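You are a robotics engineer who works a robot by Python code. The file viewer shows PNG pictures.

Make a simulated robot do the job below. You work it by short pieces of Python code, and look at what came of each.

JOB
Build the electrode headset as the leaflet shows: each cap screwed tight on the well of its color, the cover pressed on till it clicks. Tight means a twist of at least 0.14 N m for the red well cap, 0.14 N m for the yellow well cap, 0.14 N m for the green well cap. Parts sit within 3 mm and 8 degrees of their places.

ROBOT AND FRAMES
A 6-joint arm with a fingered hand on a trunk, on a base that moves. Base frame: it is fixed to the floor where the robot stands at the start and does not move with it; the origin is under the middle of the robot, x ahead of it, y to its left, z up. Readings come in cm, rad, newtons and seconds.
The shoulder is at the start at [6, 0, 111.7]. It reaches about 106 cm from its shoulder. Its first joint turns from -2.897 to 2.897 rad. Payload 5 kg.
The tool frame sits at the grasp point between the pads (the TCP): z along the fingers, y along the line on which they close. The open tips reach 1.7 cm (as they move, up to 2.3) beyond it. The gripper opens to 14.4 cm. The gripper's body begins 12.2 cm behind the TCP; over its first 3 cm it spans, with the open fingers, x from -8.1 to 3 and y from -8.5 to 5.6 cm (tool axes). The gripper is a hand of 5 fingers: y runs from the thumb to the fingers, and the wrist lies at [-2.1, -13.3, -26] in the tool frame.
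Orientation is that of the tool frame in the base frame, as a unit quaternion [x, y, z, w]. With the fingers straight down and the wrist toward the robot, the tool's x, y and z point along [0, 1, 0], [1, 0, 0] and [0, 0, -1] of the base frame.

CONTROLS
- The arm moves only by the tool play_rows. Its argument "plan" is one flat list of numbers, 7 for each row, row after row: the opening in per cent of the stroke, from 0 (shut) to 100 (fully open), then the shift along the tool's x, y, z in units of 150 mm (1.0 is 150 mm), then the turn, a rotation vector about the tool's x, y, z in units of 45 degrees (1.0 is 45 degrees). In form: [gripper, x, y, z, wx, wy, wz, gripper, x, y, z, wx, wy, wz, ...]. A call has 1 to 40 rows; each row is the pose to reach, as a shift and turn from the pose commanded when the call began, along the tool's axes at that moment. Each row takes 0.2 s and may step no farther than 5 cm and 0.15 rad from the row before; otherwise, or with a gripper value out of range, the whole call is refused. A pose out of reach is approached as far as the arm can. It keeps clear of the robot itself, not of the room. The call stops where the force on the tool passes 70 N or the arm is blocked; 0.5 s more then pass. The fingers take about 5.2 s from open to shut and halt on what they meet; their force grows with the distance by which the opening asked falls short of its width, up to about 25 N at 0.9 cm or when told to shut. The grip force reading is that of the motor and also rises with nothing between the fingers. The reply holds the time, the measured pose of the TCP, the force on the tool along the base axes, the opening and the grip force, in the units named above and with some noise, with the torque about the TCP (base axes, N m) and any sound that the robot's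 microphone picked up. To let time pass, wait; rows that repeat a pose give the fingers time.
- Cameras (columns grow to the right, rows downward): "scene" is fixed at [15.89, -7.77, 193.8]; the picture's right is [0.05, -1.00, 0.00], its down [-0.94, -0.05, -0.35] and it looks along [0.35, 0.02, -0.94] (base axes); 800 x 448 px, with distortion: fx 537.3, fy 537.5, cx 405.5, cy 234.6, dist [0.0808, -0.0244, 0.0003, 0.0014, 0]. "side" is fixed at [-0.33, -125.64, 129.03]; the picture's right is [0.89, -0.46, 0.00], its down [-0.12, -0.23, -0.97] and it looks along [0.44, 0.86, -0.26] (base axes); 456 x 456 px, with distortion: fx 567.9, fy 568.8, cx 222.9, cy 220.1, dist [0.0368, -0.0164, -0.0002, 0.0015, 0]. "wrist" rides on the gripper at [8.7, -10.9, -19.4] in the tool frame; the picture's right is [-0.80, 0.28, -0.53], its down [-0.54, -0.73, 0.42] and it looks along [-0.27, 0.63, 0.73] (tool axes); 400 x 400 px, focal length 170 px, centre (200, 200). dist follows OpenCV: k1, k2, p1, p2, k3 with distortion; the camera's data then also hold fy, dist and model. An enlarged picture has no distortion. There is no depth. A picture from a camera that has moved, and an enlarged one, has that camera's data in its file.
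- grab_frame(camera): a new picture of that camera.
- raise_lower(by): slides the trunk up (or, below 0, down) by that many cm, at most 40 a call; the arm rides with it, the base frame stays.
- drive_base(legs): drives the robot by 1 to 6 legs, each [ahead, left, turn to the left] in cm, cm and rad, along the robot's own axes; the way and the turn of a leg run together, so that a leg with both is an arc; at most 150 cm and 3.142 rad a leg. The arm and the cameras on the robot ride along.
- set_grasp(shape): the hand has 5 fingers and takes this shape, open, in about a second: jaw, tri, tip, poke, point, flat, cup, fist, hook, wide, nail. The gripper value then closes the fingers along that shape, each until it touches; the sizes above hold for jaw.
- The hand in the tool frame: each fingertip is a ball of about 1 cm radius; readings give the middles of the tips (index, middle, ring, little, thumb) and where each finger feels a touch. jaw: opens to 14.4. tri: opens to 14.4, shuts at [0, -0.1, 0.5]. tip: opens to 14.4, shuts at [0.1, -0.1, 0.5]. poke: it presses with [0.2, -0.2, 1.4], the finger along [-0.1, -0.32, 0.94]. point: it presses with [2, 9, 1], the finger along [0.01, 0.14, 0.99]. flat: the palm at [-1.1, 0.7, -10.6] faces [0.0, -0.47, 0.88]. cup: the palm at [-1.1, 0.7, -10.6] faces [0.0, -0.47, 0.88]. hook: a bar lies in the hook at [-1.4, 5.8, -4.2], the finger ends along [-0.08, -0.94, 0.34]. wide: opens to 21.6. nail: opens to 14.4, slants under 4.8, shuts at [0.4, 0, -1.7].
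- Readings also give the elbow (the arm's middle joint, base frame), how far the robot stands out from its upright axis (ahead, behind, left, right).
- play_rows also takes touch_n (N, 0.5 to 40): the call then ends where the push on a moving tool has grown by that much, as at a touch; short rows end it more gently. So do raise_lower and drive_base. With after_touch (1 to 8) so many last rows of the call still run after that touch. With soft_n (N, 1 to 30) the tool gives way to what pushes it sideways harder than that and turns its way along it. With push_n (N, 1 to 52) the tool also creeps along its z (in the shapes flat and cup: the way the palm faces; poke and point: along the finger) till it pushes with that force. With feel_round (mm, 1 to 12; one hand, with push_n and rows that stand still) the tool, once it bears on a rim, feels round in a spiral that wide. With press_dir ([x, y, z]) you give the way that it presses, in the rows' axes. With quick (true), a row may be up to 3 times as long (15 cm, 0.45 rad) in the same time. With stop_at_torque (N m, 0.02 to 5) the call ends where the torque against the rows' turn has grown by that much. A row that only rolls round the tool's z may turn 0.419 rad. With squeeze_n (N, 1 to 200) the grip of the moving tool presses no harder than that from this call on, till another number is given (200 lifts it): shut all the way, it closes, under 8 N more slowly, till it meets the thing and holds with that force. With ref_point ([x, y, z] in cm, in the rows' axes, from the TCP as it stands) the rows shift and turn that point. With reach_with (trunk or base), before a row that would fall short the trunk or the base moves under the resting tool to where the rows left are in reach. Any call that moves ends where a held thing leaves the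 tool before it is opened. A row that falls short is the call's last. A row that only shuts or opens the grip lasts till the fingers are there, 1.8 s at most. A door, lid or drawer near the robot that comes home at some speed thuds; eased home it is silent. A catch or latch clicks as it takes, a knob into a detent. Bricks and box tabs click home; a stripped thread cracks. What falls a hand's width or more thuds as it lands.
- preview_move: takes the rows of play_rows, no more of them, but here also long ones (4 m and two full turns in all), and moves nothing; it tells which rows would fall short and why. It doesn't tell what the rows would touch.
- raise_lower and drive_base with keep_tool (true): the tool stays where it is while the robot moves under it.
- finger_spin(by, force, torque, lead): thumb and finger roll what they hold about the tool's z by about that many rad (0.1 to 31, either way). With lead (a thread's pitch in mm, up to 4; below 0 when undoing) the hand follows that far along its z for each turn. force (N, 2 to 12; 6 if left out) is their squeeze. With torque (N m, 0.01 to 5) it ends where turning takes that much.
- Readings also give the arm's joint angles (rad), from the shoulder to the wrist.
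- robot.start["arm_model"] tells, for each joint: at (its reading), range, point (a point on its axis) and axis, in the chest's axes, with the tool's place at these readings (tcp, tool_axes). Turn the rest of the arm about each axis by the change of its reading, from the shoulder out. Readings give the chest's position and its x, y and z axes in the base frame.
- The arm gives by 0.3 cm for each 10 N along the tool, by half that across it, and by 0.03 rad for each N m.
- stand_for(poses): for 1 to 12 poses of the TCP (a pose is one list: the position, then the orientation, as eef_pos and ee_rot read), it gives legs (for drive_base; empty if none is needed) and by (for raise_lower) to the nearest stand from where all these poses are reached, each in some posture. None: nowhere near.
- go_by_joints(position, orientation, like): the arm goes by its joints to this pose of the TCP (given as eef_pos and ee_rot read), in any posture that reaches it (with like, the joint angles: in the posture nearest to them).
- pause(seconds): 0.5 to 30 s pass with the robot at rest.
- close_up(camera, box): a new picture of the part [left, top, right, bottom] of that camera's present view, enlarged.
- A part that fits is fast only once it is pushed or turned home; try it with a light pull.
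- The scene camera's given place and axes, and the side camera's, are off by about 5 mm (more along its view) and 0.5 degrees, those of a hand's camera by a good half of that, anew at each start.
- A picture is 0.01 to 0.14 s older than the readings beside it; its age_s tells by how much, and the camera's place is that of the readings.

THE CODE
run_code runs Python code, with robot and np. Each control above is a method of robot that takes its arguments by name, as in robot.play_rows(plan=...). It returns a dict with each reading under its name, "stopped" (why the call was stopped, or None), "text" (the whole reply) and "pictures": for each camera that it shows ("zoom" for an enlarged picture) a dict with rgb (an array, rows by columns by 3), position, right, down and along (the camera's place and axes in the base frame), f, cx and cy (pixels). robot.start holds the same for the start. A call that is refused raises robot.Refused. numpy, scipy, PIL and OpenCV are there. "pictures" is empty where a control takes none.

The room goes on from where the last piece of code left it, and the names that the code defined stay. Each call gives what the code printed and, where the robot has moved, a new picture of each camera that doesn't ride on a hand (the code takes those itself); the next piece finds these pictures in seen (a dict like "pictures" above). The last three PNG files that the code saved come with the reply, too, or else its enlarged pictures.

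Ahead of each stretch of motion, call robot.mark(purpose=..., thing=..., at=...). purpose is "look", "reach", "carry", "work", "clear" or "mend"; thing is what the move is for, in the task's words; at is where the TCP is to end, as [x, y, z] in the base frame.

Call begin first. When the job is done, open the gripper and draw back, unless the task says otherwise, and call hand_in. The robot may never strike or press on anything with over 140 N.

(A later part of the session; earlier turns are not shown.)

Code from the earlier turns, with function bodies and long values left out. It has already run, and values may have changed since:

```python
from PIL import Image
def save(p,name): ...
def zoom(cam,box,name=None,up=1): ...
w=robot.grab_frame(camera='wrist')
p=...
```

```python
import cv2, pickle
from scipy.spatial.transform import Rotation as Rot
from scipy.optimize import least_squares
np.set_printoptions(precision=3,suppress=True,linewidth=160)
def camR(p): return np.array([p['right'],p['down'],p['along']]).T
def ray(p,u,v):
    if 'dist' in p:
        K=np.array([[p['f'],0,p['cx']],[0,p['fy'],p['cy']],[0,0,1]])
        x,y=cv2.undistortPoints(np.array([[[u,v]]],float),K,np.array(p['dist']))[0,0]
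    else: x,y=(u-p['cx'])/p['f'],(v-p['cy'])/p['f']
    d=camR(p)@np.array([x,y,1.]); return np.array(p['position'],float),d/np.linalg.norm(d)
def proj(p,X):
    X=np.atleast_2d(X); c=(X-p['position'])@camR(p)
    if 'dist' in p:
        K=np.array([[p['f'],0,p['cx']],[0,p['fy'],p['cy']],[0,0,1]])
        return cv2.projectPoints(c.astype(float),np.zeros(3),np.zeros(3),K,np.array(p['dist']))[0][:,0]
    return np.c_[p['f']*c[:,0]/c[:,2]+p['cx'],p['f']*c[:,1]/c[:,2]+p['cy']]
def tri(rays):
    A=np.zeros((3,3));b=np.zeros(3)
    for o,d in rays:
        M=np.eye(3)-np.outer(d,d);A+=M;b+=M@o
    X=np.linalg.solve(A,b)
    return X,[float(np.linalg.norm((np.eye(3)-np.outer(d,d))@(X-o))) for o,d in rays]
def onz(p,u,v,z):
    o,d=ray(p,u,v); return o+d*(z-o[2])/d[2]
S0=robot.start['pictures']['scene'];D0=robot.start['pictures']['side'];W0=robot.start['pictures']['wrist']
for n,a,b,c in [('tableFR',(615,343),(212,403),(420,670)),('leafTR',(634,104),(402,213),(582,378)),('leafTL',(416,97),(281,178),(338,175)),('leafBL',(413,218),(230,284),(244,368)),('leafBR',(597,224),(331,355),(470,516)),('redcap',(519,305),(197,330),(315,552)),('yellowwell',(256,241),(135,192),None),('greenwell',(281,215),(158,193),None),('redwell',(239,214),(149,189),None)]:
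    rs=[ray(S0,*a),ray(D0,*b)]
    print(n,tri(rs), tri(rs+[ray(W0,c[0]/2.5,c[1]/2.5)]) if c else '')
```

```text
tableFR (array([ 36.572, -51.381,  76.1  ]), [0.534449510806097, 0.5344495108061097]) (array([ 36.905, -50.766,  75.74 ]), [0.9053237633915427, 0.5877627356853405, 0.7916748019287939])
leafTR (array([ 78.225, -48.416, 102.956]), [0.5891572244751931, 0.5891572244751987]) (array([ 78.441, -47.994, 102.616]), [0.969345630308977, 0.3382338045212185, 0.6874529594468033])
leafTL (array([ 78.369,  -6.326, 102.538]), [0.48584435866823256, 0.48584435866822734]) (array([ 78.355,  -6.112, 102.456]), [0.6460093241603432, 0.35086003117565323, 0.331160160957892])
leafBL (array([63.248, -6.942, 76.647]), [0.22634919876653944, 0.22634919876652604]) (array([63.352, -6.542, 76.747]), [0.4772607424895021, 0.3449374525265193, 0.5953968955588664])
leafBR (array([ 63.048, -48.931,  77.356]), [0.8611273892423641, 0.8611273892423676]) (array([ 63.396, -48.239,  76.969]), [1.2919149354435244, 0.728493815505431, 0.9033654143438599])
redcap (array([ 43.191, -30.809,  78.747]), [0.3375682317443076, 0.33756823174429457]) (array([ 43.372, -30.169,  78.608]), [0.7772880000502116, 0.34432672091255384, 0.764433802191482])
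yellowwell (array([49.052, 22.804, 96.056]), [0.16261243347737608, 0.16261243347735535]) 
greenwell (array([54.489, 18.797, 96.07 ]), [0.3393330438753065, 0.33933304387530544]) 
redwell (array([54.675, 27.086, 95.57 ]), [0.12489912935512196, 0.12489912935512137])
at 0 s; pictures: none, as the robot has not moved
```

```python
print('spring3',onz(D0,393,317,76.2),'tableBR',onz(D0,445,336,76.2),'foot',onz(D0,408,337,76.2))
rough=dict(e1=onz(S0,405,299,78),e2=onz(S0,533,248,78),e3=onz(S0,567,309,78),s1=onz(S0,530,277,77),s2=onz(S0,556,285,77),s3=onz(D0,393,313,77.2),
 cr=onz(S0,519,306,77.5),cg=onz(S0,379,220,77.5),cy=onz(S0,390,180,77.5),bat=onz(S0,565,253,77),pcb=onz(S0,449,308,76.5),cov=onz(S0,373,302,78),rack=onz(S0,436,241,77.5),
 wells=np.array([52.5,23,95.5]),tray=onz(S0,267,184,95.5),tFR=np.array([36.9,-50.8,76.]),tFL=onz(S0,171,320,76.2),tBL=onz(S0,214,109,76.2),tBR=onz(D0,445,336,76.2),
 lTR=np.array([78.4,-48,102.6]),lTL=np.array([78.4,-6.1,102.5]),lBL=np.array([63.3,-6.5,76.7]),lBR=np.array([63.4,-48.2,76.9]))
for k,v in rough.items(): print(k,v)
DB={}
def zoom_at(cam,X,mag=6,base=None,name=None,up=1):
    if base is None: base={'scene':S0,'side':D0}.get(cam) or robot.grab_frame(camera=cam)['pictures'][cam]
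    H,W=base['rgb'].shape[:2]
    u,v=proj(base,X)[0]
    if not(0<u<W and 0<v<H): return None
    w,h=W/mag,H/mag
    l=min(max(u-w/2,0),W-w);t=min(max(v-h/2,0),H-h)
    return zoom(cam,[float(l),float(t),float(l+w),float(t+h)],name,up)
for k,v in rough.items():
    for cam,b in (('scene',S0),('side',D0),('wrist',W0)):
        z=zoom_at(cam,v,6,b)
        if z is not None: DB[(cam,0,k)]=z
print(len(DB)); print(robot.grab_frame(camera='wrist').keys())
```

```text
spring3 [ 86.087 -39.859  76.2  ] tableBR [ 88.932 -51.553  76.2  ] foot [ 81.893 -48.512  76.2  ]
e1 [43.655 -6.185 78.   ]
e2 [ 57.034 -34.508  78.   ]
e3 [ 43.428 -41.341  78.   ]
s1 [ 50.469 -33.862  77.   ]
s2 [ 48.947 -39.523  77.   ]
s3 [ 85.94  -39.912  77.2  ]
cr [ 43.602 -31.165  77.5  ]
cg [62.211  0.875 77.5  ]
cy [72.649 -1.037 77.5  ]
bat [ 56.577 -41.884  77.   ]
pcb [ 42.519 -15.986  76.5  ]
cov [42.615  0.789 78.   ]
rack [ 57.722 -12.567  77.5  ]
wells [52.5 23.  95.5]
tray [61.611 22.558 95.5  ]
tFR [ 36.9 -50.8  76. ]
tFL [36.93  44.435 76.2  ]
tBL [90.546 44.572 76.2  ]
tBR [ 88.932 -51.553  76.2  ]
lTR [ 78.4 -48.  102.6]
lTL [ 78.4  -6.1 102.5]
lBL [63.3 -6.5 76.7]
lBR [ 63.4 -48.2  76.9]
66
dict_keys(['stopped', 'text', 'taken', 'pictures'])
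at 0 s; pictures: 082_zoom.png, 083_zoom.png, 084_zoom.png
```

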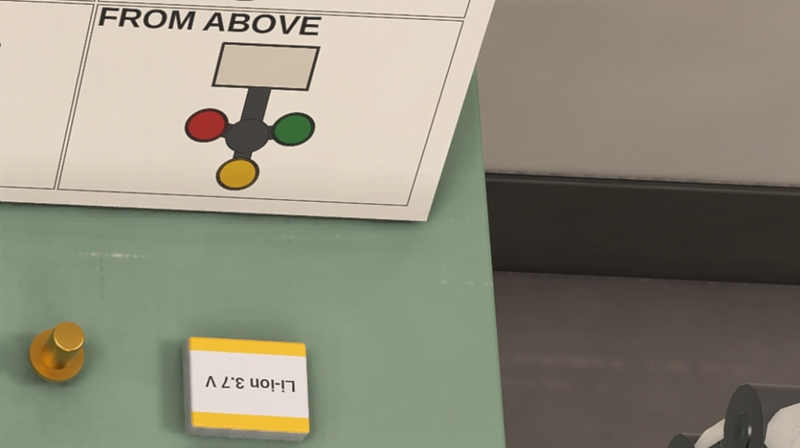

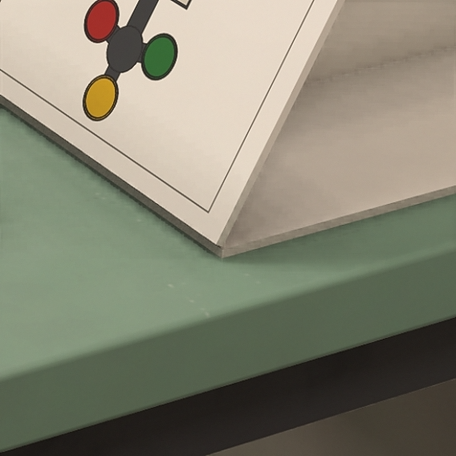

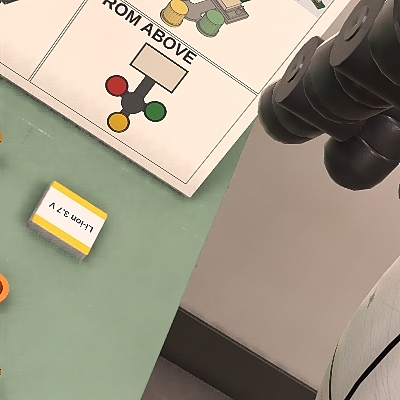

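```python
wa=zoom('wrist',[110,175,190,255],'a.png',2.5)
wb=zoom('wrist',[0,110,110,220],'b.png',2.5)
wc=zoom('wrist',[150,150,290,330],'c.png',2.5)
```

```text
at 0 s; pictures: a.png, b.png, c.png
```

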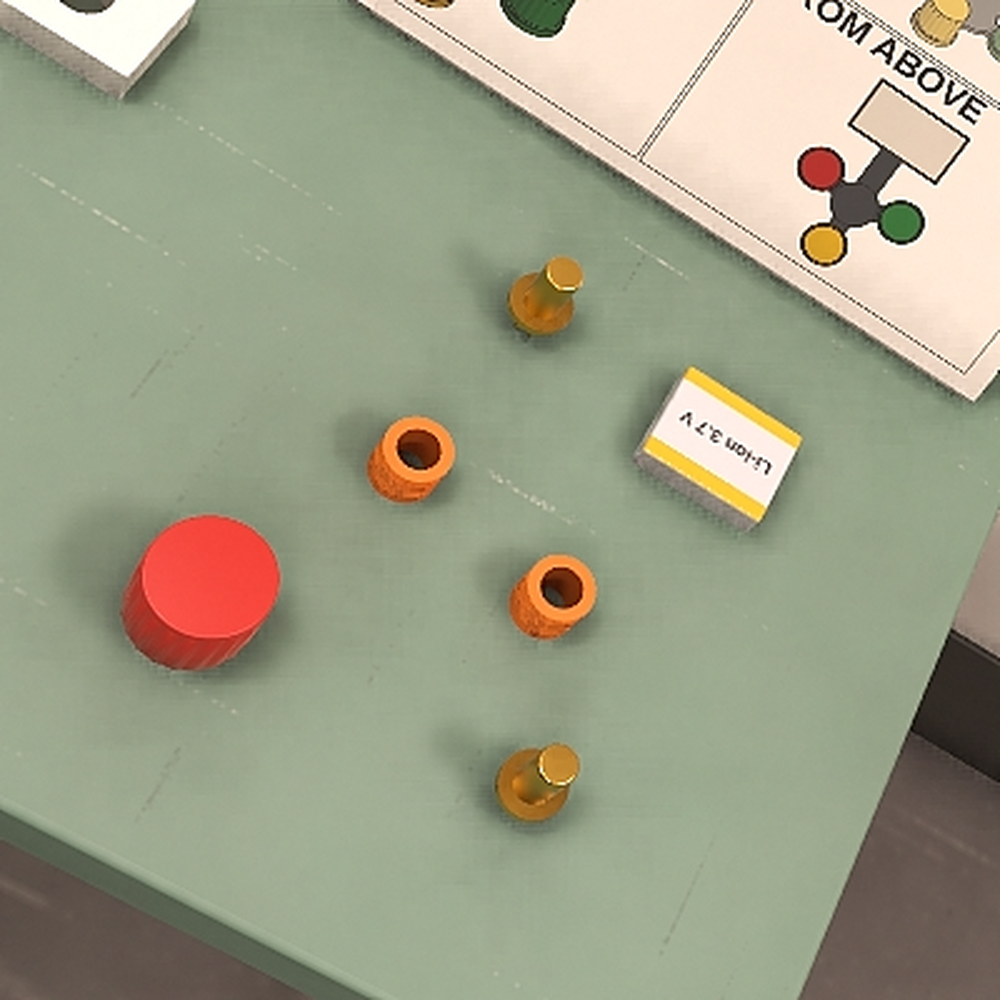

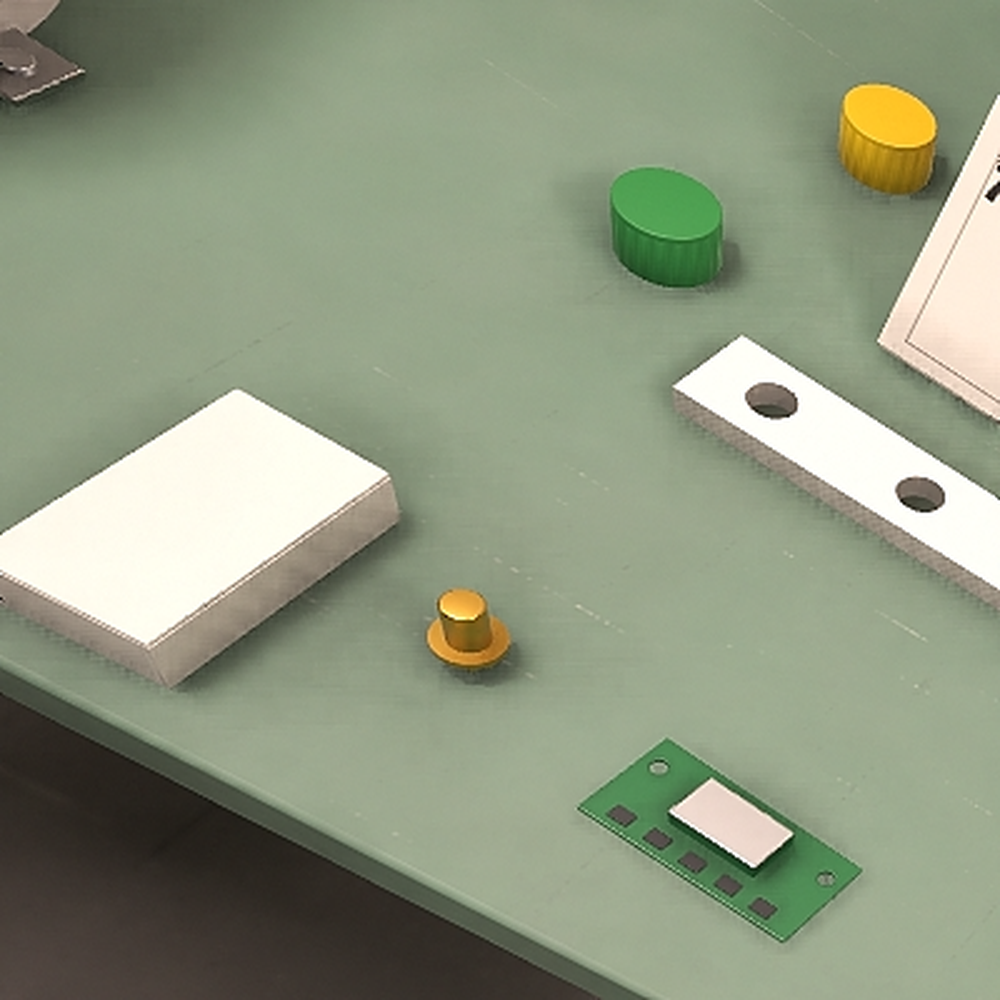

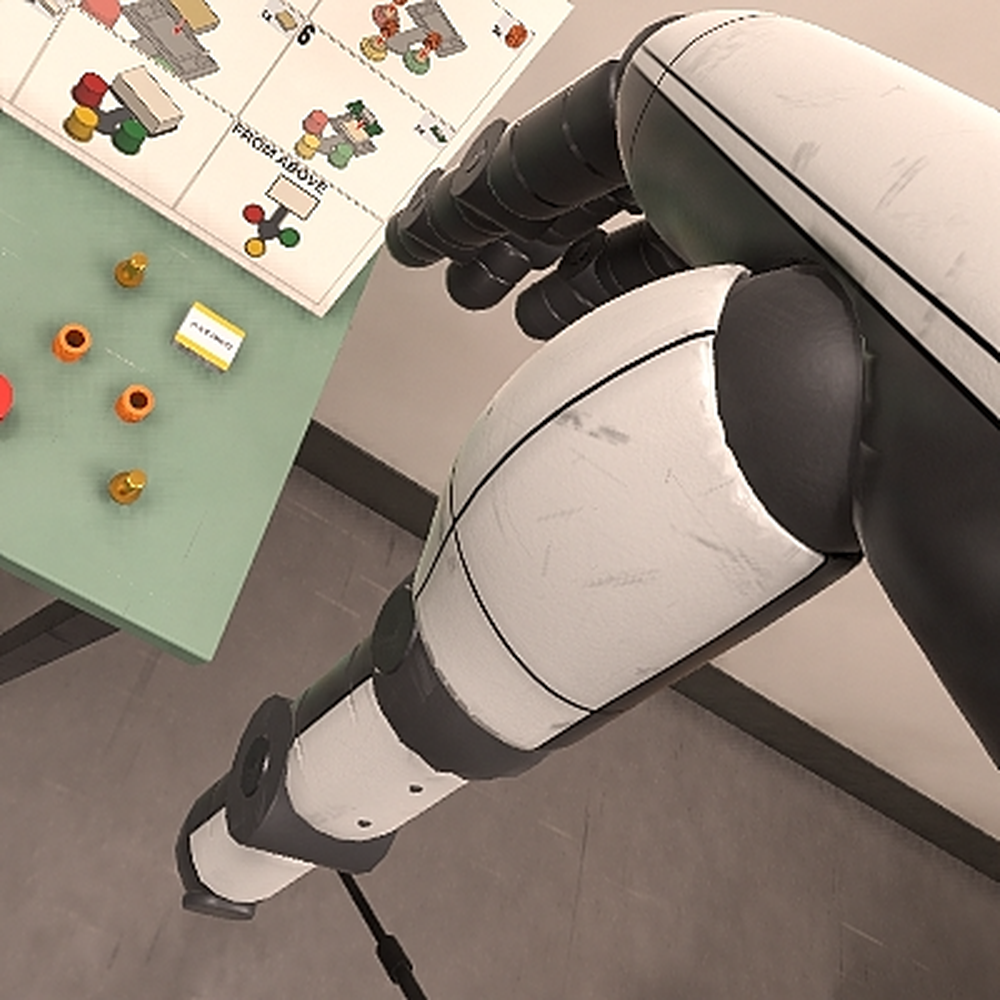

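```python
OBS=[]
def meta(p): return {k:v for k,v in p.items() if k!='rgb'}
def addobs(cam,view,p,up,d,sig=0.7):
    for n,(u,v) in d.items():
        OBS.append(dict(cam=cam,view=view,p=meta(p),n=n,uv=np.array([(u+.5)/up-.5,(v+.5)/up-.5]),sig=sig))
addobs('scene',0,zoom('scene',[490,235,620,325]),1.8,dict(e2=(544,92),e3=(850,645),s1=(508,372),s2=(737,441),cr=(409,626),batHH=(724,93),batHL=(899,102),batLL=(904,236),batLH=(727,227)))
addobs('scene',0,zoom('scene',[350,270,480,335]),1.8,dict(covHH=(156,184),covHL=(387,191),covLL=(366,611),covLH=(129,605),e1=(615,339),pcbHH=(917,357),pcbHL=(1294,411),pcbLL=(1275,586),pcbLH=(893,531),shHH=(1026,393),shHL=(1184,414),shLL=(1174,501),shLH=(1015,479),holeH=(940,409),holeL=(1259,455)))
addobs('scene',0,zoom('scene',[355,165,485,260]),1.8,dict(cy=(465,114),cg=(374,456),rackHH=(541,563),rackHL=(1171,593),rackLL=(1169,719),rackLH=(533,688),rh1=(630,629),rh2=(852,640),rh3=(1076,651)))
addobs('scene',0,zoom('scene',[205,165,330,265]),1.8,dict(wr=(491,388),wg=(818,409),wy=(621,611),pinH=(563,84),pinL=(821,95),trayHH=(549,59),trayHL=(895,73),trayLL=(871,253),trayLH=(519,237)))
addobs('side',0,zoom('side',[105,170,200,270]),2.4,dict(wy=(359,251),wg=(618,260),wr=(510,203),pinH=(792,147),pinL=(887,189),trayLL=(790,280),trayHL=(966,263),trayLH=(668,222)))
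addobs('side',0,zoom('side',[180,290,300,390]),2.4,dict(cr=(156,449),s1=(485,478),s2=(547,596),e2=(766,368),e3=(365,627),batLH=(783,568),batHH=(918,535),batHL=(1030,620),batLL=(891,656),rackLH=(162,22),rackHL=(571,215),rackLL=(446,241),rh1=(258,40),rh2=(357,113),rh3=(463,193)))
addobs('side',0,zoom('side',[115,250,245,350]),2.4,dict(covLH=(55,381),covHH=(321,335),covHL=(378,383),covLL=(105,434),e1=(341,433),cg=(804,277),pcbLH=(319,624),pcbHH=(445,605),pcbHL=(528,714),pcbLL=(396,737),rackHH=(803,378),shLH=(384,618),shHH=(443,608),shHL=(481,653),shLL=(418,663),holeL=(485,709)))
addobs('wrist',0,wa,2.5,dict(e2=(564,274),e3=(559,764),s1=(418,449),s2=(562,587),cr=(210,577),batHH=(691,367),batHL=(802,438),batLL=(759,523),batLH=(644,449),rackLL=(128,78)))
addobs('wrist',0,wb,2.5,dict(cy=(889,116),cg=(666,203),rackHH=(742,335),rackLH=(672,387),rh1=(771,400),rh2=(920,494),covHH=(237,389),covHL=(388,474),covLL=(148,645),e1=(462,604),pcbHH=(666,738),pcbHL=(862,870),pcbLL=(784,939),pcbLH=(578,805),shHH=(712,778),shHL=(794,833),shLL=(755,867),shLH=(670,811),holeH=(659,767),holeL=(826,879)))
CAL={c:np.zeros(6) for c in('scene','side','wrist')}; VCAL={}; LM={}
SAMEZ=[['e1','e2','e3'],['s1','s2','s3'],['cr','cg','cy'],['wr','wg','wy'],['pinH','pinL']]+[[a+s for s in('HH','HL','LL','LH')] for a in('bat','cov','pcb','sh','tray')]+[['rackHH','rackHL','rackLL','rackLH','rh1','rh2','rh3']]
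PRI=[]  # (name, axis, value, sigma)
def corr(p,cam,view=None,cal=None,vcal=None):
    c=(cal or CAL)[cam].copy()
    vc=(VCAL if vcal is None else vcal)
    if cam=='wrist' and view in vc: c=c+vc[view]
    R=camR(p); U,_,Vt=np.linalg.svd(R); R=U@Vt
    R2=R@Rot.from_rotvec(c[3:]).as_matrix()
    q=dict(p); q['position']=np.array(p['position'])+R@c[:3]; q['right'],q['down'],q['along']=R2.T
    return q
def bundle(verbose=True):
    names=sorted({o['n'] for o in OBS}); views=sorted({o['view'] for o in OBS if o['cam']=='wrist'},key=str)
    for n in names:
        if n not in LM:
            rs=[ray(corr(o['p'],o['cam']),*o['uv']) for o in OBS if o['n']==n]
            LM[n]=tri(rs)[0] if len(rs)>1 else rs[0][0]+rs[0][1]*100
    cams=list(CAL)
    x0=np.concatenate([CAL[c] for c in cams]+[VCAL.get(v,np.zeros(6)) for v in views]+[LM[n] for n in names])
    Rs=[];
    for o in OBS:
        U,_,Vt=np.linalg.svd(camR(o['p'])); Rs.append(U@Vt)
    Rs=np.array(Rs); Ps=np.array([o['p']['position'] for o in OBS]); F=np.array([o['p']['f'] for o in OBS]); UV=np.array([o['uv']-[o['p']['cx'],o['p']['cy']] for o in OBS]); SG=np.array([o['sig'] for o in OBS])
    ci=np.array([cams.index(o['cam']) for o in OBS]); vi=np.array([views.index(o['view'])+1 if o['cam']=='wrist' else 0 for o in OBS]); ni=np.array([names.index(o['n']) for o in OBS])
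    nv=len(views)
    def res(x):
        C=x[:18].reshape(3,6);V=np.vstack([np.zeros(6),x[18:18+6*nv].reshape(nv,6)]);L=x[18+6*nv:].reshape(-1,3)
        c=C[ci]+V[vi]
        q=np.einsum('nji,nj->ni',Rs,L[ni]-Ps)-c[:,:3]
        q=Rot.from_rotvec(c[:,3:]).inv().apply(q)
        r=[((F[:,None]*q[:,:2]/q[:,2:]-UV)/SG[:,None]).ravel()]
        r.append((C/np.array([[.35,.35,.6,.006,.006,.006]]*2+[[.2,.2,.3,.0035,.0035,.0035]])).ravel())
        r.append((V[1:]/np.array([.03]*3+[.001]*3)).ravel())
        for g in SAMEZ:
            g=[names.index(n) for n in g if n in names]
            if len(g)>1: r.append((L[g,2]-L[g,2].mean())/0.01)
        r.append(np.array([(L[names.index(n),a]-v)/s for n,a,v,s in PRI if n in names]))
        return np.concatenate(r)
    s=least_squares(res,x0,x_scale='jac',loss='soft_l1',f_scale=2.)
    x=s.x
    for i,c in enumerate(cams): CAL[c]=x[6*i:6*i+6]
    for i,v in enumerate(views): VCAL[v]=x[18+6*i:24+6*i]
    L=x[18+6*nv:].reshape(-1,3)
    sd=np.sqrt(np.diag(np.linalg.pinv(s.jac.T@s.jac)))
    for i,n in enumerate(names): LM[n]=L[i]
    r=res(x)[:2*len(OBS)].reshape(-1,2)*SG[:,None]
    print('rms px',np.sqrt((r**2).mean()),'bad',[(OBS[i]['cam'],OBS[i]['view'],OBS[i]['n'],r[i].round(1).tolist()) for i in range(len(OBS)) if np.linalg.norm(r[i])>3*SG[i]])
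    for i,c in enumerate(cams): print(c,CAL[c][:3],np.degrees(CAL[c][3:]),'sd',sd[6*i:6*i+3])
    if verbose:
        for i,n in enumerate(names):
            if verbose is True or n in verbose: print(n,L[i],sd[18+6*nv+3*i:21+6*nv+3*i])
bundle()
Image.new('RGB',(8,8)).save('a.png')
```

```text
rms px 0.30941418335976545 bad []
scene [-0.211 -0.16   0.862] [-0.213 -0.362  0.181] sd [0.301 0.265 0.427]
side [ 0.289 -0.03   0.01 ] [ 0.05  -0.127  0.019] sd [0.299 0.264 0.485]
wrist [ 0.008  0.112 -0.3  ] [-0.157  0.115  0.013] sd [0.182 0.185 0.26 ]
batHH [ 57.833 -38.401  76.927] [0.321 0.259 0.367]
batHL [ 57.81  -42.789  76.925] [0.32  0.259 0.367]
batLH [ 54.323 -38.353  76.925] [0.308 0.255 0.367]
batLL [ 54.285 -42.751  76.923] [0.307 0.255 0.367]
cg [61.73   1.713 78.568] [0.366 0.358 0.36 ]
covHH [46.525  3.976 78.476] [0.317 0.351 0.362]
covHL [46.604 -0.598 78.476] [0.312 0.332 0.362]
covLH [38.128  3.843 78.477] [0.296 0.343 0.362]
covLL [38.232 -0.751 78.475] [0.291 0.324 0.362]
cr [ 43.305 -29.85   78.566] [0.277 0.247 0.36 ]
cy [72.049 -0.108 78.568] [0.412 0.363 0.36 ]
e1 [43.707 -5.283 79.063] [0.296 0.311 0.355]
e2 [ 56.89  -33.376  79.063] [0.318 0.258 0.355]
e3 [ 43.249 -40.242  79.064] [0.272 0.241 0.355]
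holeH [ 43.352 -11.783  75.983] [0.298 0.292 0.41 ]
holeL [ 42.732 -18.153  76.025] [0.287 0.273 0.371]
pcbHH [ 44.384 -11.281  75.978] [0.297 0.295 0.369]
pcbHL [ 43.666 -18.838  75.977] [0.289 0.272 0.369]
pcbLH [ 40.85  -10.936  75.978] [0.289 0.293 0.369]
pcbLL [ 40.133 -18.507  75.976] [0.281 0.27  0.369]
pinH [62.467 26.798 96.742] [0.389 0.457 0.309]
pinL [62.475 20.391 96.742] [0.379 0.421 0.309]
rackHH [59.4   -2.93  77.198] [0.353 0.339 0.369]
rackHL [ 59.361 -19.945  77.199] [0.337 0.286 0.369]
rackLH [55.818 -2.922 77.197] [0.339 0.335 0.369]
rackLL [ 55.783 -19.94   77.198] [0.323 0.281 0.369]
rh1 [57.61  -5.415 77.198] [0.343 0.327 0.369]
rh2 [ 57.605 -11.406  77.198] [0.337 0.307 0.369]
rh3 [ 57.591 -17.425  77.198] [0.332 0.29  0.369]
s1 [ 50.072 -32.614  77.54 ] [0.296 0.253 0.362]
s2 [ 48.594 -38.178  77.541] [0.29  0.248 0.362]
shHH [ 43.543 -13.441  76.884] [0.292 0.286 0.365]
shHL [ 43.286 -16.577  76.883] [0.289 0.276 0.365]
shLH [ 41.826 -13.281  76.883] [0.288 0.285 0.365]
shLL [ 41.547 -16.42   76.883] [0.285 0.275 0.365]
trayHH [64.075 27.934 94.838] [0.4   0.468 0.314]
trayHL [64.104 19.158 94.839] [0.386 0.419 0.314]
trayLH [59.183 27.914 94.836] [0.379 0.462 0.314]
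trayLL [59.153 19.131 94.841] [0.365 0.413 0.314]
wg [54.604 19.62  95.774] [0.349 0.41  0.308]
wr [54.721 27.642 95.775] [0.362 0.455 0.309]
wy [49.18  23.634 95.775] [0.336 0.427 0.308]
at 0 s; pictures: a.png
```

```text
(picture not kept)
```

```python
from scipy.ndimage import map_coordinates, gaussian_filter
def circ(c,r,n=72,a0=0,a1=2*np.pi,R=None):
    a=np.linspace(a0,a1,n); P=np.c_[r*np.cos(a),r*np.sin(a),0*a]
    return np.array(c)+(P if R is None else P@R.T)
def show(p,X,half,curves=(),size=800,pts=()):
    u,v=proj(p,X)[0]; s=size/(2*half)
    M=np.array([[s,0,-(u-half)*s],[0,s,-(v-half)*s]])
    im=cv2.warpAffine(p['rgb'],M,(size,size),flags=cv2.INTER_CUBIC)
    for C in curves:
        q=(proj(p,C)-[u-half,v-half])*s
        for a in q: cv2.circle(im,(int(a[0]*16),int(a[1]*16)),16,(0,255,255),-1,cv2.LINE_AA,4)
    for P in pts:
        a=(proj(p,P)[0]-[u-half,v-half])*s; cv2.drawMarker(im,(int(round(a[0])),int(round(a[1]))),(255,0,255),cv2.MARKER_CROSS,12,1)
    q=meta(p); q['f']=p['f']*s; q['cx']=(p['cx']-(u-half))*s; q['cy']=(p['cy']-(v-half))*s; q['rgb']=im
    return q
def mont(qs,name,cols=None):
    ims=[q['rgb'] if isinstance(q,dict) else q for q in qs]; cols=cols or len(ims)
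    while len(ims)%cols: ims.append(0*ims[0])
    Image.fromarray(np.vstack([np.hstack(ims[i:i+cols]) for i in range(0,len(ims),cols)])).save(name)
def edges(p,C,hw):
    q=proj(p,C); t=np.gradient(q,axis=0); t/=np.linalg.norm(t,axis=1)[:,None]; nrm=np.c_[t[:,1],-t[:,0]]
    s=np.arange(-hw-1,hw+1.01,.25); im=gaussian_filter(p['rgb'].astype(float),(.6,.6,0))
    P=q[:,None]+s[None,:,None]*nrm[:,None]
    V=np.stack([map_coordinates(im[...,k],[P[...,1],P[...,0]],order=1,mode='nearest') for k in range(3)],-1)
    G=np.linalg.norm(V[:,4:]-V[:,:-4],axis=-1); G=gaussian_filter(G,(0,1.5)); ss=s[2:-2]
    i=G.argmax(1); ok=(i>0)&(i<len(ss)-1)&(G.max(1)>4)
    return q+ss[i][:,None]*nrm,nrm,ok
def fitcirc(p,c,r,hws=(3,2,1.5),a0=0,a1=2*np.pi,fixr=False):
    x=np.array([c[0],c[1],r])
    for hw in hws:
        e,nrm,ok=edges(p,circ([x[0],x[1],c[2]],x[2],90,a0,a1),hw)
        f=lambda x:np.r_[((proj(p,circ([x[0],x[1],c[2]],x[2],90,a0,a1))-e)*nrm).sum(1)[ok],(x[2]-r)*(1e3 if fixr else 0)]
        s=least_squares(f,x,loss='cauchy',f_scale=.4); x=s.x
    return np.array([x[0],x[1],c[2]]),x[2],np.median(abs(f(x))),ok.mean()
def P(cam,k,view=0): return corr(DB[(cam,view,k)],cam,view)
for k,n,r in [('wells','wr',1.27),('wells','wr',1.05),('wells','wy',1.27),('wells','wy',1.05),('wells','wg',1.27),('wells','wg',1.05),('s1','s1',1.0),('s1','s1',.62),('s2','s2',1.0),('s2','s2',.62),('cr','cr',1.63),('cy','cy',1.63),('cg','cg',1.63),('e1','e1',.55),('e2','e2',.55),('e3','e3',.55)]:
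    print(n,fitcirc(P('scene',k),LM[n],r))
ZT=75.8
def at(n,z): return np.r_[LM[n][:2],z]
a=show(P('side','e3'),at('e3',77.4),80,[circ(at('e3',79.06),.55,30),circ(at('e3',77.0),1,40),circ(at('e3',76.7),1,40),circ(at('e3',ZT),.6,30)],700)
b=show(P('side','s2'),at('s2',76.7),80,[circ(at('s2',77.54),1,40),circ(at('s2',ZT),1,40)],700)
c=show(P('side','cr'),at('cr',77.2),80,[circ(at('cr',78.57),1.63,40),circ(at('cr',ZT),1.63,40)],700)
d=show(P('side','wells'),at('wy',95),60,[circ(at('wy',95.775),1.27,40),circ(at('wy',94.8),1.27,40),circ(at('wy',94.8),1.85,40)],700)
mont([a,b,c,d],'a.png',2)
Sc=corr(S0,'scene');Dc=corr(D0,'side')
print('wall foot',onz(Sc,650,239,0),onz(Sc,790,245,0))
zs=corr(zoom('side',[320,260,456,396]),'side')
print('s3',onz(zs,587.5/2.4,398/2.4,77.54),'tBR',onz(zs,1008/2.4,600/2.4,ZT),'foot',onz(zs,708/2.4,616/2.4,ZT+.3),onz(zs,108/2.4,780/2.4,ZT+.3),'strut',onz(zs,454/2.4,496/2.4,ZT+.3),onz(zs,222/2.4,552/2.4,ZT+.3))
a=show(P('scene','wells'),at('wy',95),60,[],700);b=show(P('scene','wells'),at('wg',95),60,[],700)
mont([a,b],'b.png')
mont([show(P('scene','tray'),[61.6,23.5,95],125,[],1000),show(P('side','tray'),[61.6,23.5,95.4],90,[],1000)],'c.png')
```

```text
wr (array([54.675, 27.632, 95.775]), np.float64(1.2890600022624488), np.float64(0.06539667803309444), np.float64(0.4888888888888889))
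wr (array([54.686, 27.641, 95.775]), np.float64(1.0710838248158558), np.float64(0.014054317951102534), np.float64(0.9888888888888889))
wy (array([49.136, 23.622, 95.775]), np.float64(1.31936185264064), np.float64(0.24180018073435117), np.float64(0.9777777777777777))
wy (array([49.182, 23.662, 95.775]), np.float64(1.0708206926545478), np.float64(0.010361744972561872), np.float64(0.9777777777777777))
wg (array([54.629, 19.608, 95.774]), np.float64(1.3207199145707693), np.float64(0.23286424147897855), np.float64(0.9666666666666667))
wg (array([54.676, 19.642, 95.774]), np.float64(1.071657499790728), np.float64(0.00387075405283753), np.float64(0.9888888888888889))
s1 (array([ 50.084, -32.61 ,  77.54 ]), np.float64(1.0251991570319685), np.float64(0.004615136202019659), np.float64(0.9777777777777777))
s1 (array([ 50.084, -32.611,  77.54 ]), np.float64(0.6475863415575375), np.float64(0.009831821738378535), np.float64(1.0))
s2 (array([ 48.585, -38.186,  77.541]), np.float64(1.0262966660529336), np.float64(0.010094037812453976), np.float64(0.9888888888888889))
s2 (array([ 48.585, -38.187,  77.541]), np.float64(0.6483315928694235), np.float64(0.0041315113279048205), np.float64(1.0))
cr (array([ 43.316, -29.856,  78.566]), np.float64(1.7032578879810392), np.float64(0.2351702880575623), np.float64(0.9666666666666667))
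cy (array([72.032, -0.097, 78.568]), np.float64(1.707117163799443), np.float64(0.01733342083791447), np.float64(0.9777777777777777))
cg (array([61.729,  1.736, 78.568]), np.float64(1.7079689839957275), np.float64(0.2242581385740448), np.float64(0.9888888888888889))
e1 (array([43.7  , -5.296, 79.063]), np.float64(0.5434736448300982), np.float64(0.23302376777753925), np.float64(0.9555555555555556))
e2 (array([ 56.886, -33.381,  79.063]), np.float64(0.5696815966826057), np.float64(0.018508731254479847), np.float64(1.0))
e3 (array([ 43.255, -40.246,  79.064]), np.float64(0.5687733231589566), np.float64(0.23781502044335104), np.float64(0.9666666666666667))
wall foot [ 89.671 -93.878   0.   ] [  89.83 -142.87    0.  ]
s3 [ 86.898 -38.737  77.54 ] tBR [ 90.348 -50.437  75.8  ] foot [ 82.355 -48.015  76.1  ] [ 63.485 -47.895  76.1  ] strut [ 81.524 -39.563  76.1  ] [ 73.77  -39.417  76.1  ]
at 0 s; pictures: a.png, b.png, c.png
```

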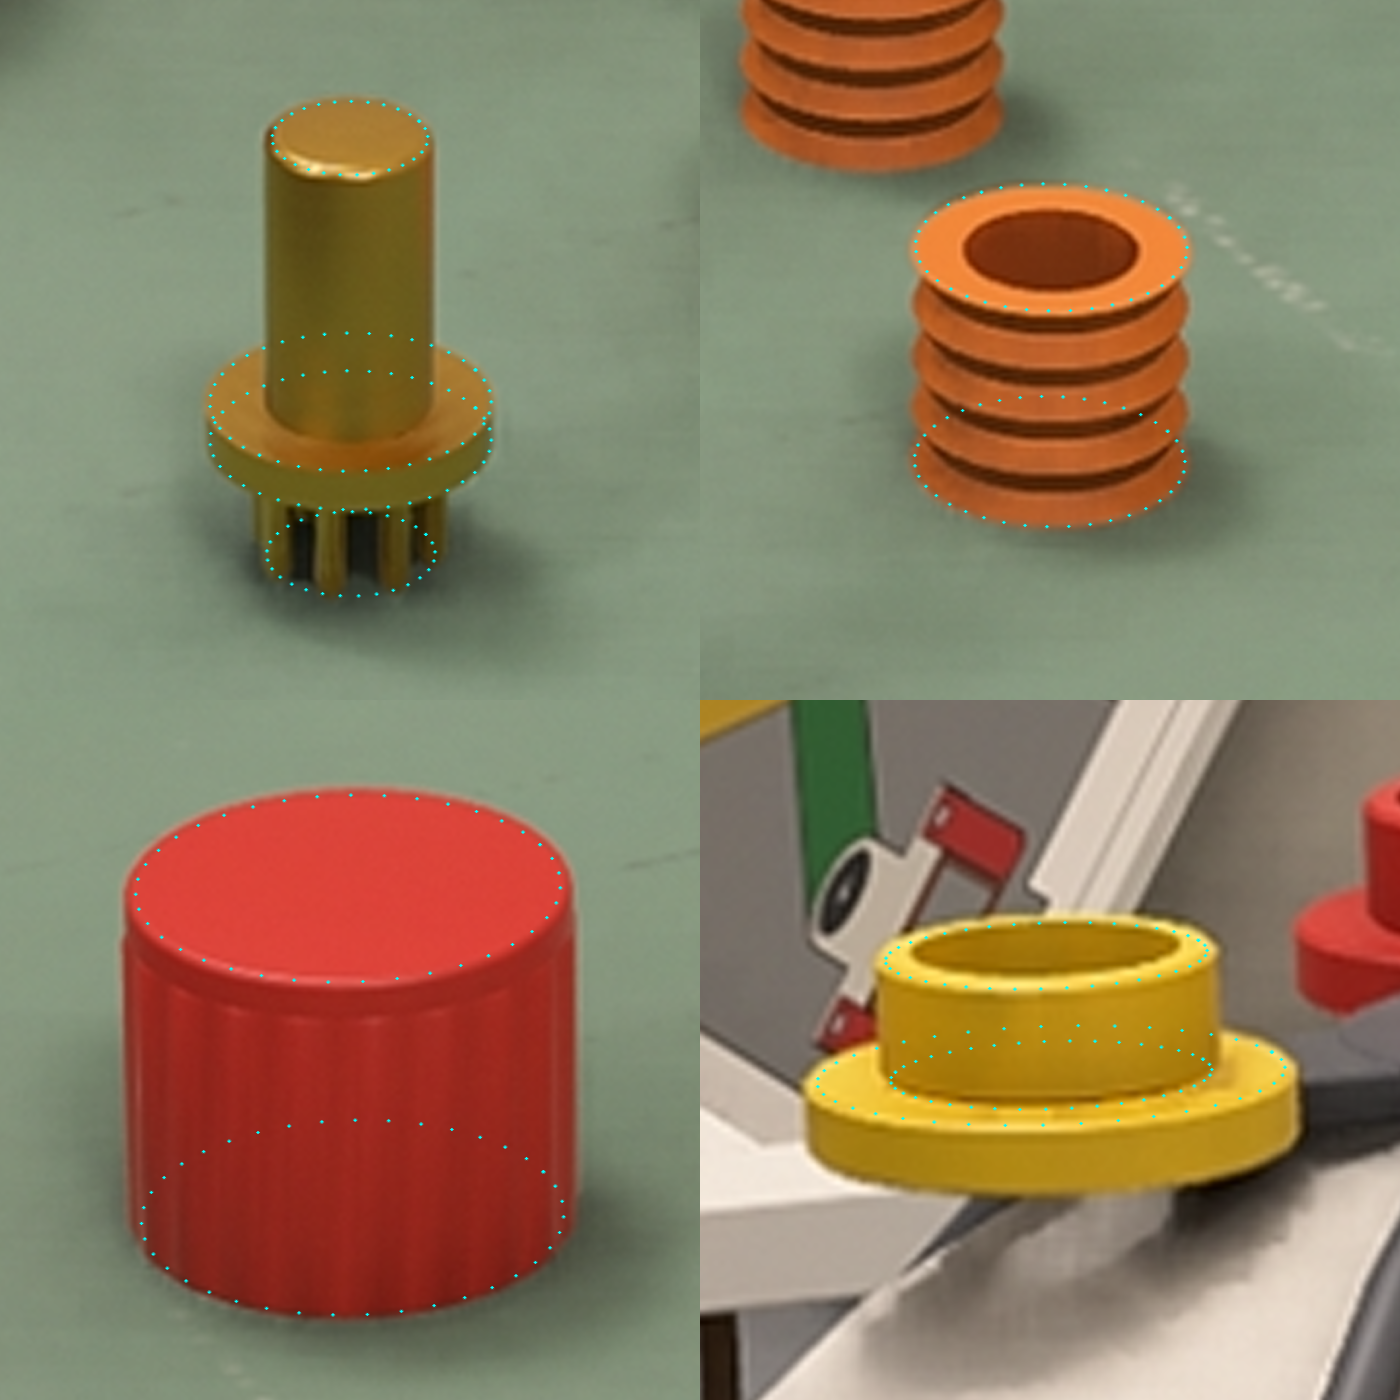

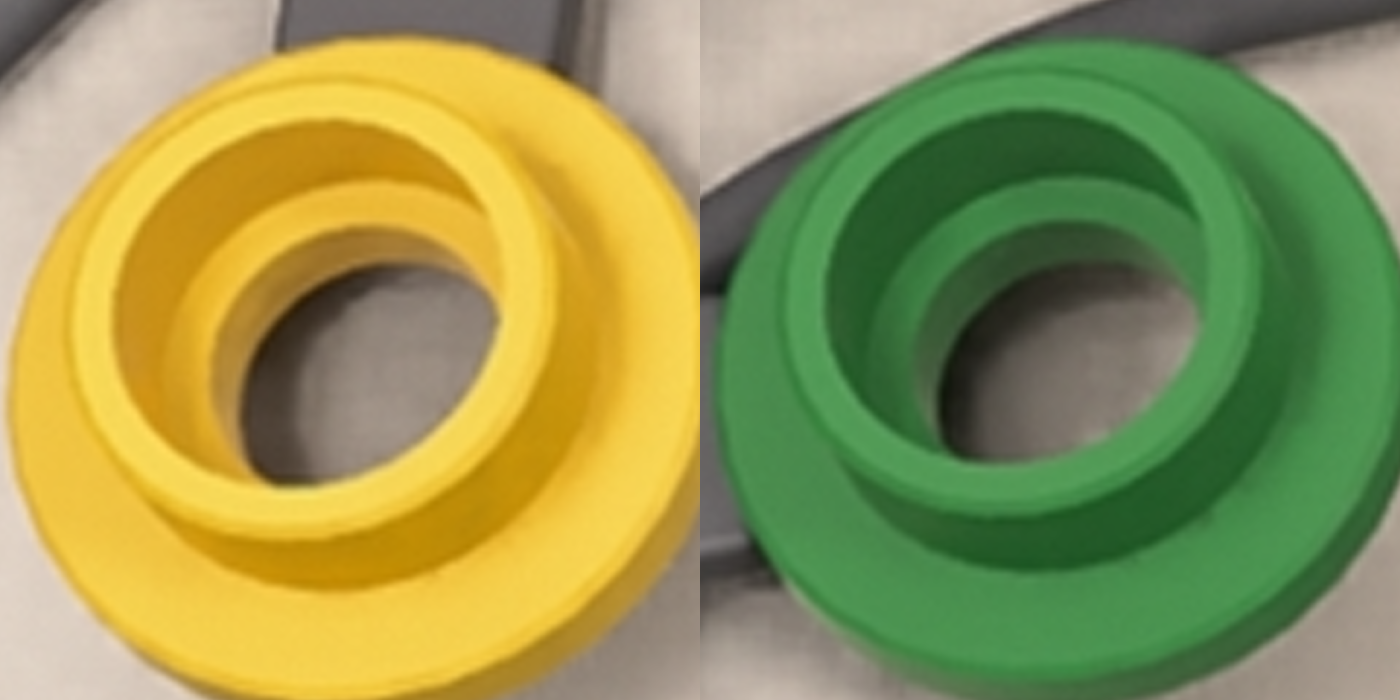

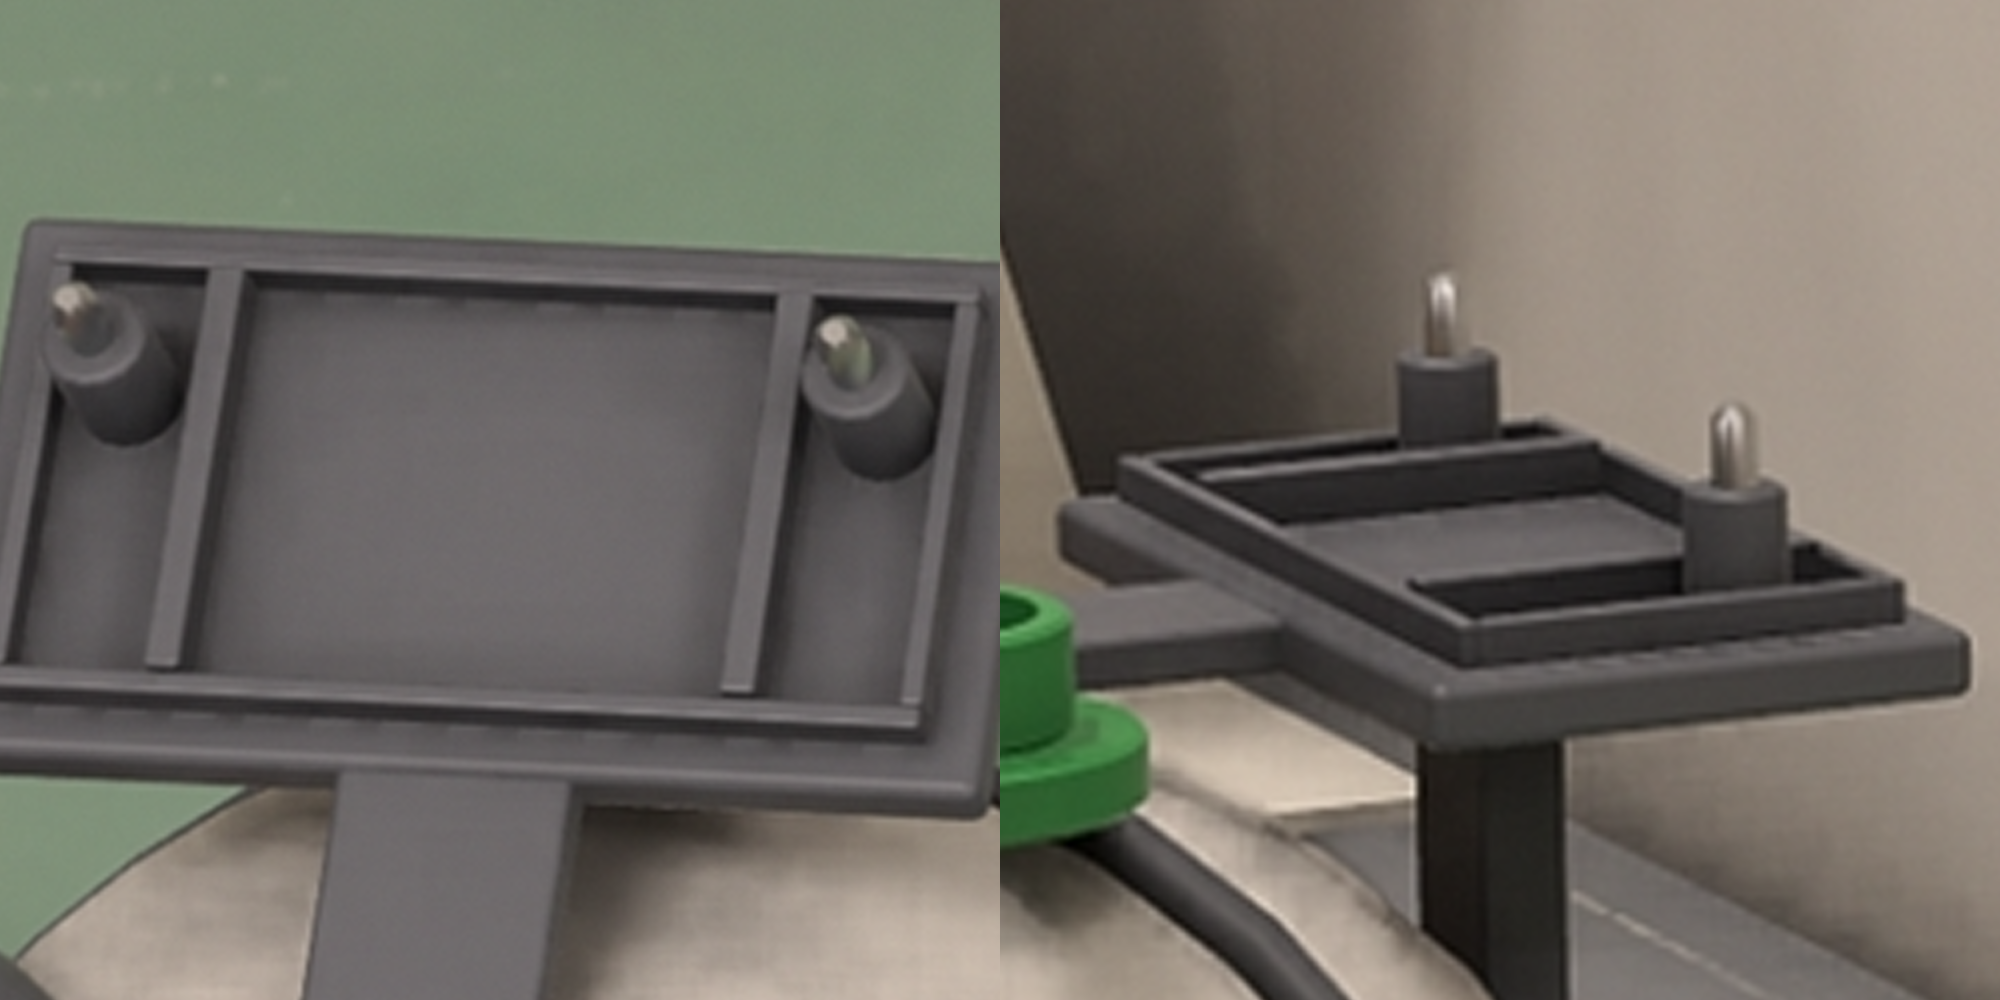

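```python
from scipy.spatial.transform import Slerp
R0=np.array([[0,1,0],[1,0,0],[0,0,-1.]]).T
def Ry(yaw,roll=0,pitch=0):  # yaw about base z (deg), roll about tool y, pitch about tool x
    return Rot.from_euler('z',yaw,degrees=True).as_matrix()@R0@Rot.from_euler('x',pitch,degrees=True).as_matrix()@Rot.from_euler('y',roll,degrees=True).as_matrix()
ST=dict(r=robot.start,p=np.array(robot.start['eef_pos'],float),R=Rot.from_quat(robot.start['ee_rot']).as_matrix(),g=100.)
def meas(r=None):
    r=r or ST['r']; return np.array(r['eef_pos'],float),Rot.from_quat(r['ee_rot']).as_matrix()
def G(w): return float(np.clip(w/14.4*100,0,100))
def row(g,p,R):
    return [float(g)]+list(ST['R'].T@(np.array(p)-ST['p'])/15)+list(Rot.from_matrix(ST['R'].T@R).as_rotvec()/(np.pi/4))
def brief(r):
    print('t',r.get('clock'),'pos',r['eef_pos'],'q',r['ee_rot'],'F',r['ft_force'],'T',r['wrist_torque'],'w',r['grip_width'],'gf',r['gripper_force'],'stopped',r['stopped'])
    known={'stopped','text','clock','eef_pos','ee_rot','ft_force','wrist_torque','grip_width','gripper_force','shape','fingertips','joint angles','elbow','trunk travel left (down, up)','robot x, y, heading','stands out','chest position','chest axes','pictures'}
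    print('  tips',np.array(r['fingertips'])[[0,4]].tolist(),'q',r['joint angles'],{k:v for k,v in r.items() if k not in known})
def play(rows,quiet=False,**kw):
    plan=[float(x) for g,p,R in rows for x in row(g,p,R)]
    r=robot.play_rows(plan=plan,**kw); ST['r']=r; ST['g']=rows[-1][0]
    if r['stopped'] or 'push_n' in kw or 'soft_n' in kw: ST['p'],ST['R']=meas(r)
    else: ST['p'],ST['R']=np.array(rows[-1][1],float),rows[-1][2]
    if not quiet: brief(r)
    return r
def path(wps,g=None,v=3.6,w=0.11,blend=6,nmin=2):
    # wps: list of (p,R); corners rounded; eased start and end
    Pp=[ST['p']]+[np.array(a[0],float) for a in wps]; Rr=[ST['R']]+[a[1] for a in wps]
    seg=np.array([max(np.linalg.norm(Pp[i+1]-Pp[i]),Rot.from_matrix(Rr[i].T@Rr[i+1]).magnitude()*v/w,1e-4) for i in range(len(wps))])
    s=np.r_[0,np.cumsum(seg)]; Q=Rot.from_matrix(np.array(Rr)).as_quat()
    for i in range(1,len(Q)):
        if Q[i]@Q[i-1]<0: Q[i]*=-1
    X=np.c_[np.array(Pp),Q]
    lin=lambda t:np.array([np.interp(t,s,X[:,k]) for k in range(7)])
    def f(t):
        for i in range(1,len(s)-1):
            b=min(blend,seg[i-1]/2,seg[i]/2)
            if abs(t-s[i])<b:
                u=(t-s[i]+b)/(2*b); return (1-u)**2*lin(s[i]-b)+2*u*(1-u)*X[i]+u*u*lin(s[i]+b)
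        return lin(t)
    n=nmin
    while True:
        k=np.arange(n); sp=np.minimum(1,np.minimum((k+.7)/3.5,(n-k-.4)/4))
        if s[-1]*sp.max()/sp.sum()<=v*min(1,sp.max()+.05): break
        n+=1
    out=[]
    for t in np.cumsum(sp)/sp.sum()*s[-1]:
        x=f(t); out.append((ST['g'] if g is None else g,x[:3],Rot.from_quat(x[3:]).as_matrix()))
    return out
def prev(rows):
    r=robot.preview_move(plan=[float(x) for g,p,R in rows for x in row(g,p,R)]); print(r['text']); return r
AM=robot.start['arm_model']
def fk(q,chest=np.array([-0.07,0.01,111.6])):
    R=np.eye(3);t=np.zeros(3);pts=[]
    for i in range(7):
        a=np.array(AM['axis'][i]);p=np.array(AM['point'][i]);pts.append(R@p+t+chest)
        Ri=Rot.from_rotvec(a*(q[i]-AM['at'][i])).as_matrix(); t=t+R@(p-Ri@p);R=R@Ri
    return R@np.array(AM['tcp'])+t+chest,R@np.array(AM['tool_axes']).T,np.array(pts)
JI=[0,1,3,4,5,6];RG=np.array(AM['range'])
def ik(p,R,q0=None,chest=np.array([-0.07,0.01,111.6])):
    q0=np.array(ST['r']['joint angles'] if q0 is None else q0,float)
    def f(x):
        q=np.zeros(7);q[JI]=x;pp,RR,_=fk(q,chest);return np.r_[pp-p,30*Rot.from_matrix(R.T@RR).as_rotvec()]
    s=least_squares(f,np.clip(q0[JI],RG[JI,0]+1e-3,RG[JI,1]-1e-3),bounds=(RG[JI,0],RG[JI,1]));q=np.zeros(7);q[JI]=s.x
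    return q,np.linalg.norm(s.fun)
for n in ['e3','e2','e1','wr','wy','wg','cy','cg','pinH']:
    for yaw in (0,):
        print(n,yaw,ik(LM[n]+[0,0,1],Ry(yaw)),ik(LM[n]+[0,0,10],Ry(yaw)))
rows=path([(at('e3',88),Ry(0)),(at('e3',82.5),Ry(0))],g=G(3.2)); print(len(rows)); prev(rows);
```

```text
e3 0 (array([ 1.056,  0.605,  0.   ,  1.967,  1.061,  0.683, -2.307]), np.float64(3.469352496437958e-14)) (array([ 1.056,  0.417,  0.   ,  1.974,  0.809,  0.776, -2.054]), np.float64(1.5169125785767336e-14))
e2 0 (array([ 0.757,  0.659,  0.   ,  1.862,  1.185,  0.512, -2.066]), np.float64(3.391432898187229e-14)) (array([ 0.758,  0.482,  0.   ,  1.869,  0.858,  0.592, -1.744]), np.float64(1.038226759046552e-13))
e1 0 (array([ 0.307,  0.284,  0.   ,  2.566,  2.414,  0.384, -2.893]), np.float64(2.7488453638960153)) (array([ 0.301, -0.047,  0.   ,  2.566,  1.177,  0.228, -1.541]), np.float64(2.834098234241633))
wr 0 (array([-0.622,  0.16 ,  0.   ,  2.101,  2.428, -0.559, -1.683]), np.float64(3.722258622317868e-14)) (array([-0.622,  0.038,  0.   ,  2.001, -0.814,  0.753,  0.841]), np.float64(1.6127332230440513e-11))
wy 0 (array([-0.622, -0.013,  0.   ,  2.307, -1.042,  0.534,  1.237]), np.float64(1.1344773509128057e-13)) (array([-0.622, -0.151,  0.   ,  2.199, -0.818,  0.744,  0.852]), np.float64(2.8417565618659435e-14))
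wg 0 (array([-0.458,  0.055,  0.   ,  2.231,  2.434, -0.431, -1.876]), np.float64(2.7899337863533484e-14)) (array([-0.458, -0.078,  0.   ,  2.126, -0.69 ,  0.65 ,  0.662]), np.float64(4.70236421348891e-14))
cy 0 (array([ 0.044,  0.689,  0.   ,  1.823,  2.09 ,  0.036, -2.143]), np.float64(4.3683679083193794e-12)) (array([ 0.044,  0.514,  0.   ,  1.832,  0.134,  0.176, -0.254]), np.float64(1.0807485671102848e-13))
cg 0 (array([ 0.011,  0.51 ,  0.   ,  2.17 ,  0.013, -0.213,  0.084]), np.float64(2.282563029837017e-11)) (array([ 0.012,  0.293,  0.   ,  2.18 ,  0.312,  0.028, -0.335]), np.float64(1.2817998062784794e-14))
pinH 0 (array([-0.518,  0.294,  0.   ,  1.895, -0.847,  0.551,  0.936]), np.float64(1.745948074524897e-12)) (array([-0.517,  0.19 ,  0.   ,  1.792, -0.711,  0.749,  0.66 ]), np.float64(2.5366276067052725e-11))
14
every row is in reach
fingertips at the last pose, as now bent (base frame): [[51.3, -39.3, 82.0], [51.4, -41.8, 81.9], [51.5, -44.1, 82.5], [51.2, -46.3, 85.1], [34.9, -40.2, 82.2]]
at 0 s; pictures: scene, side
```

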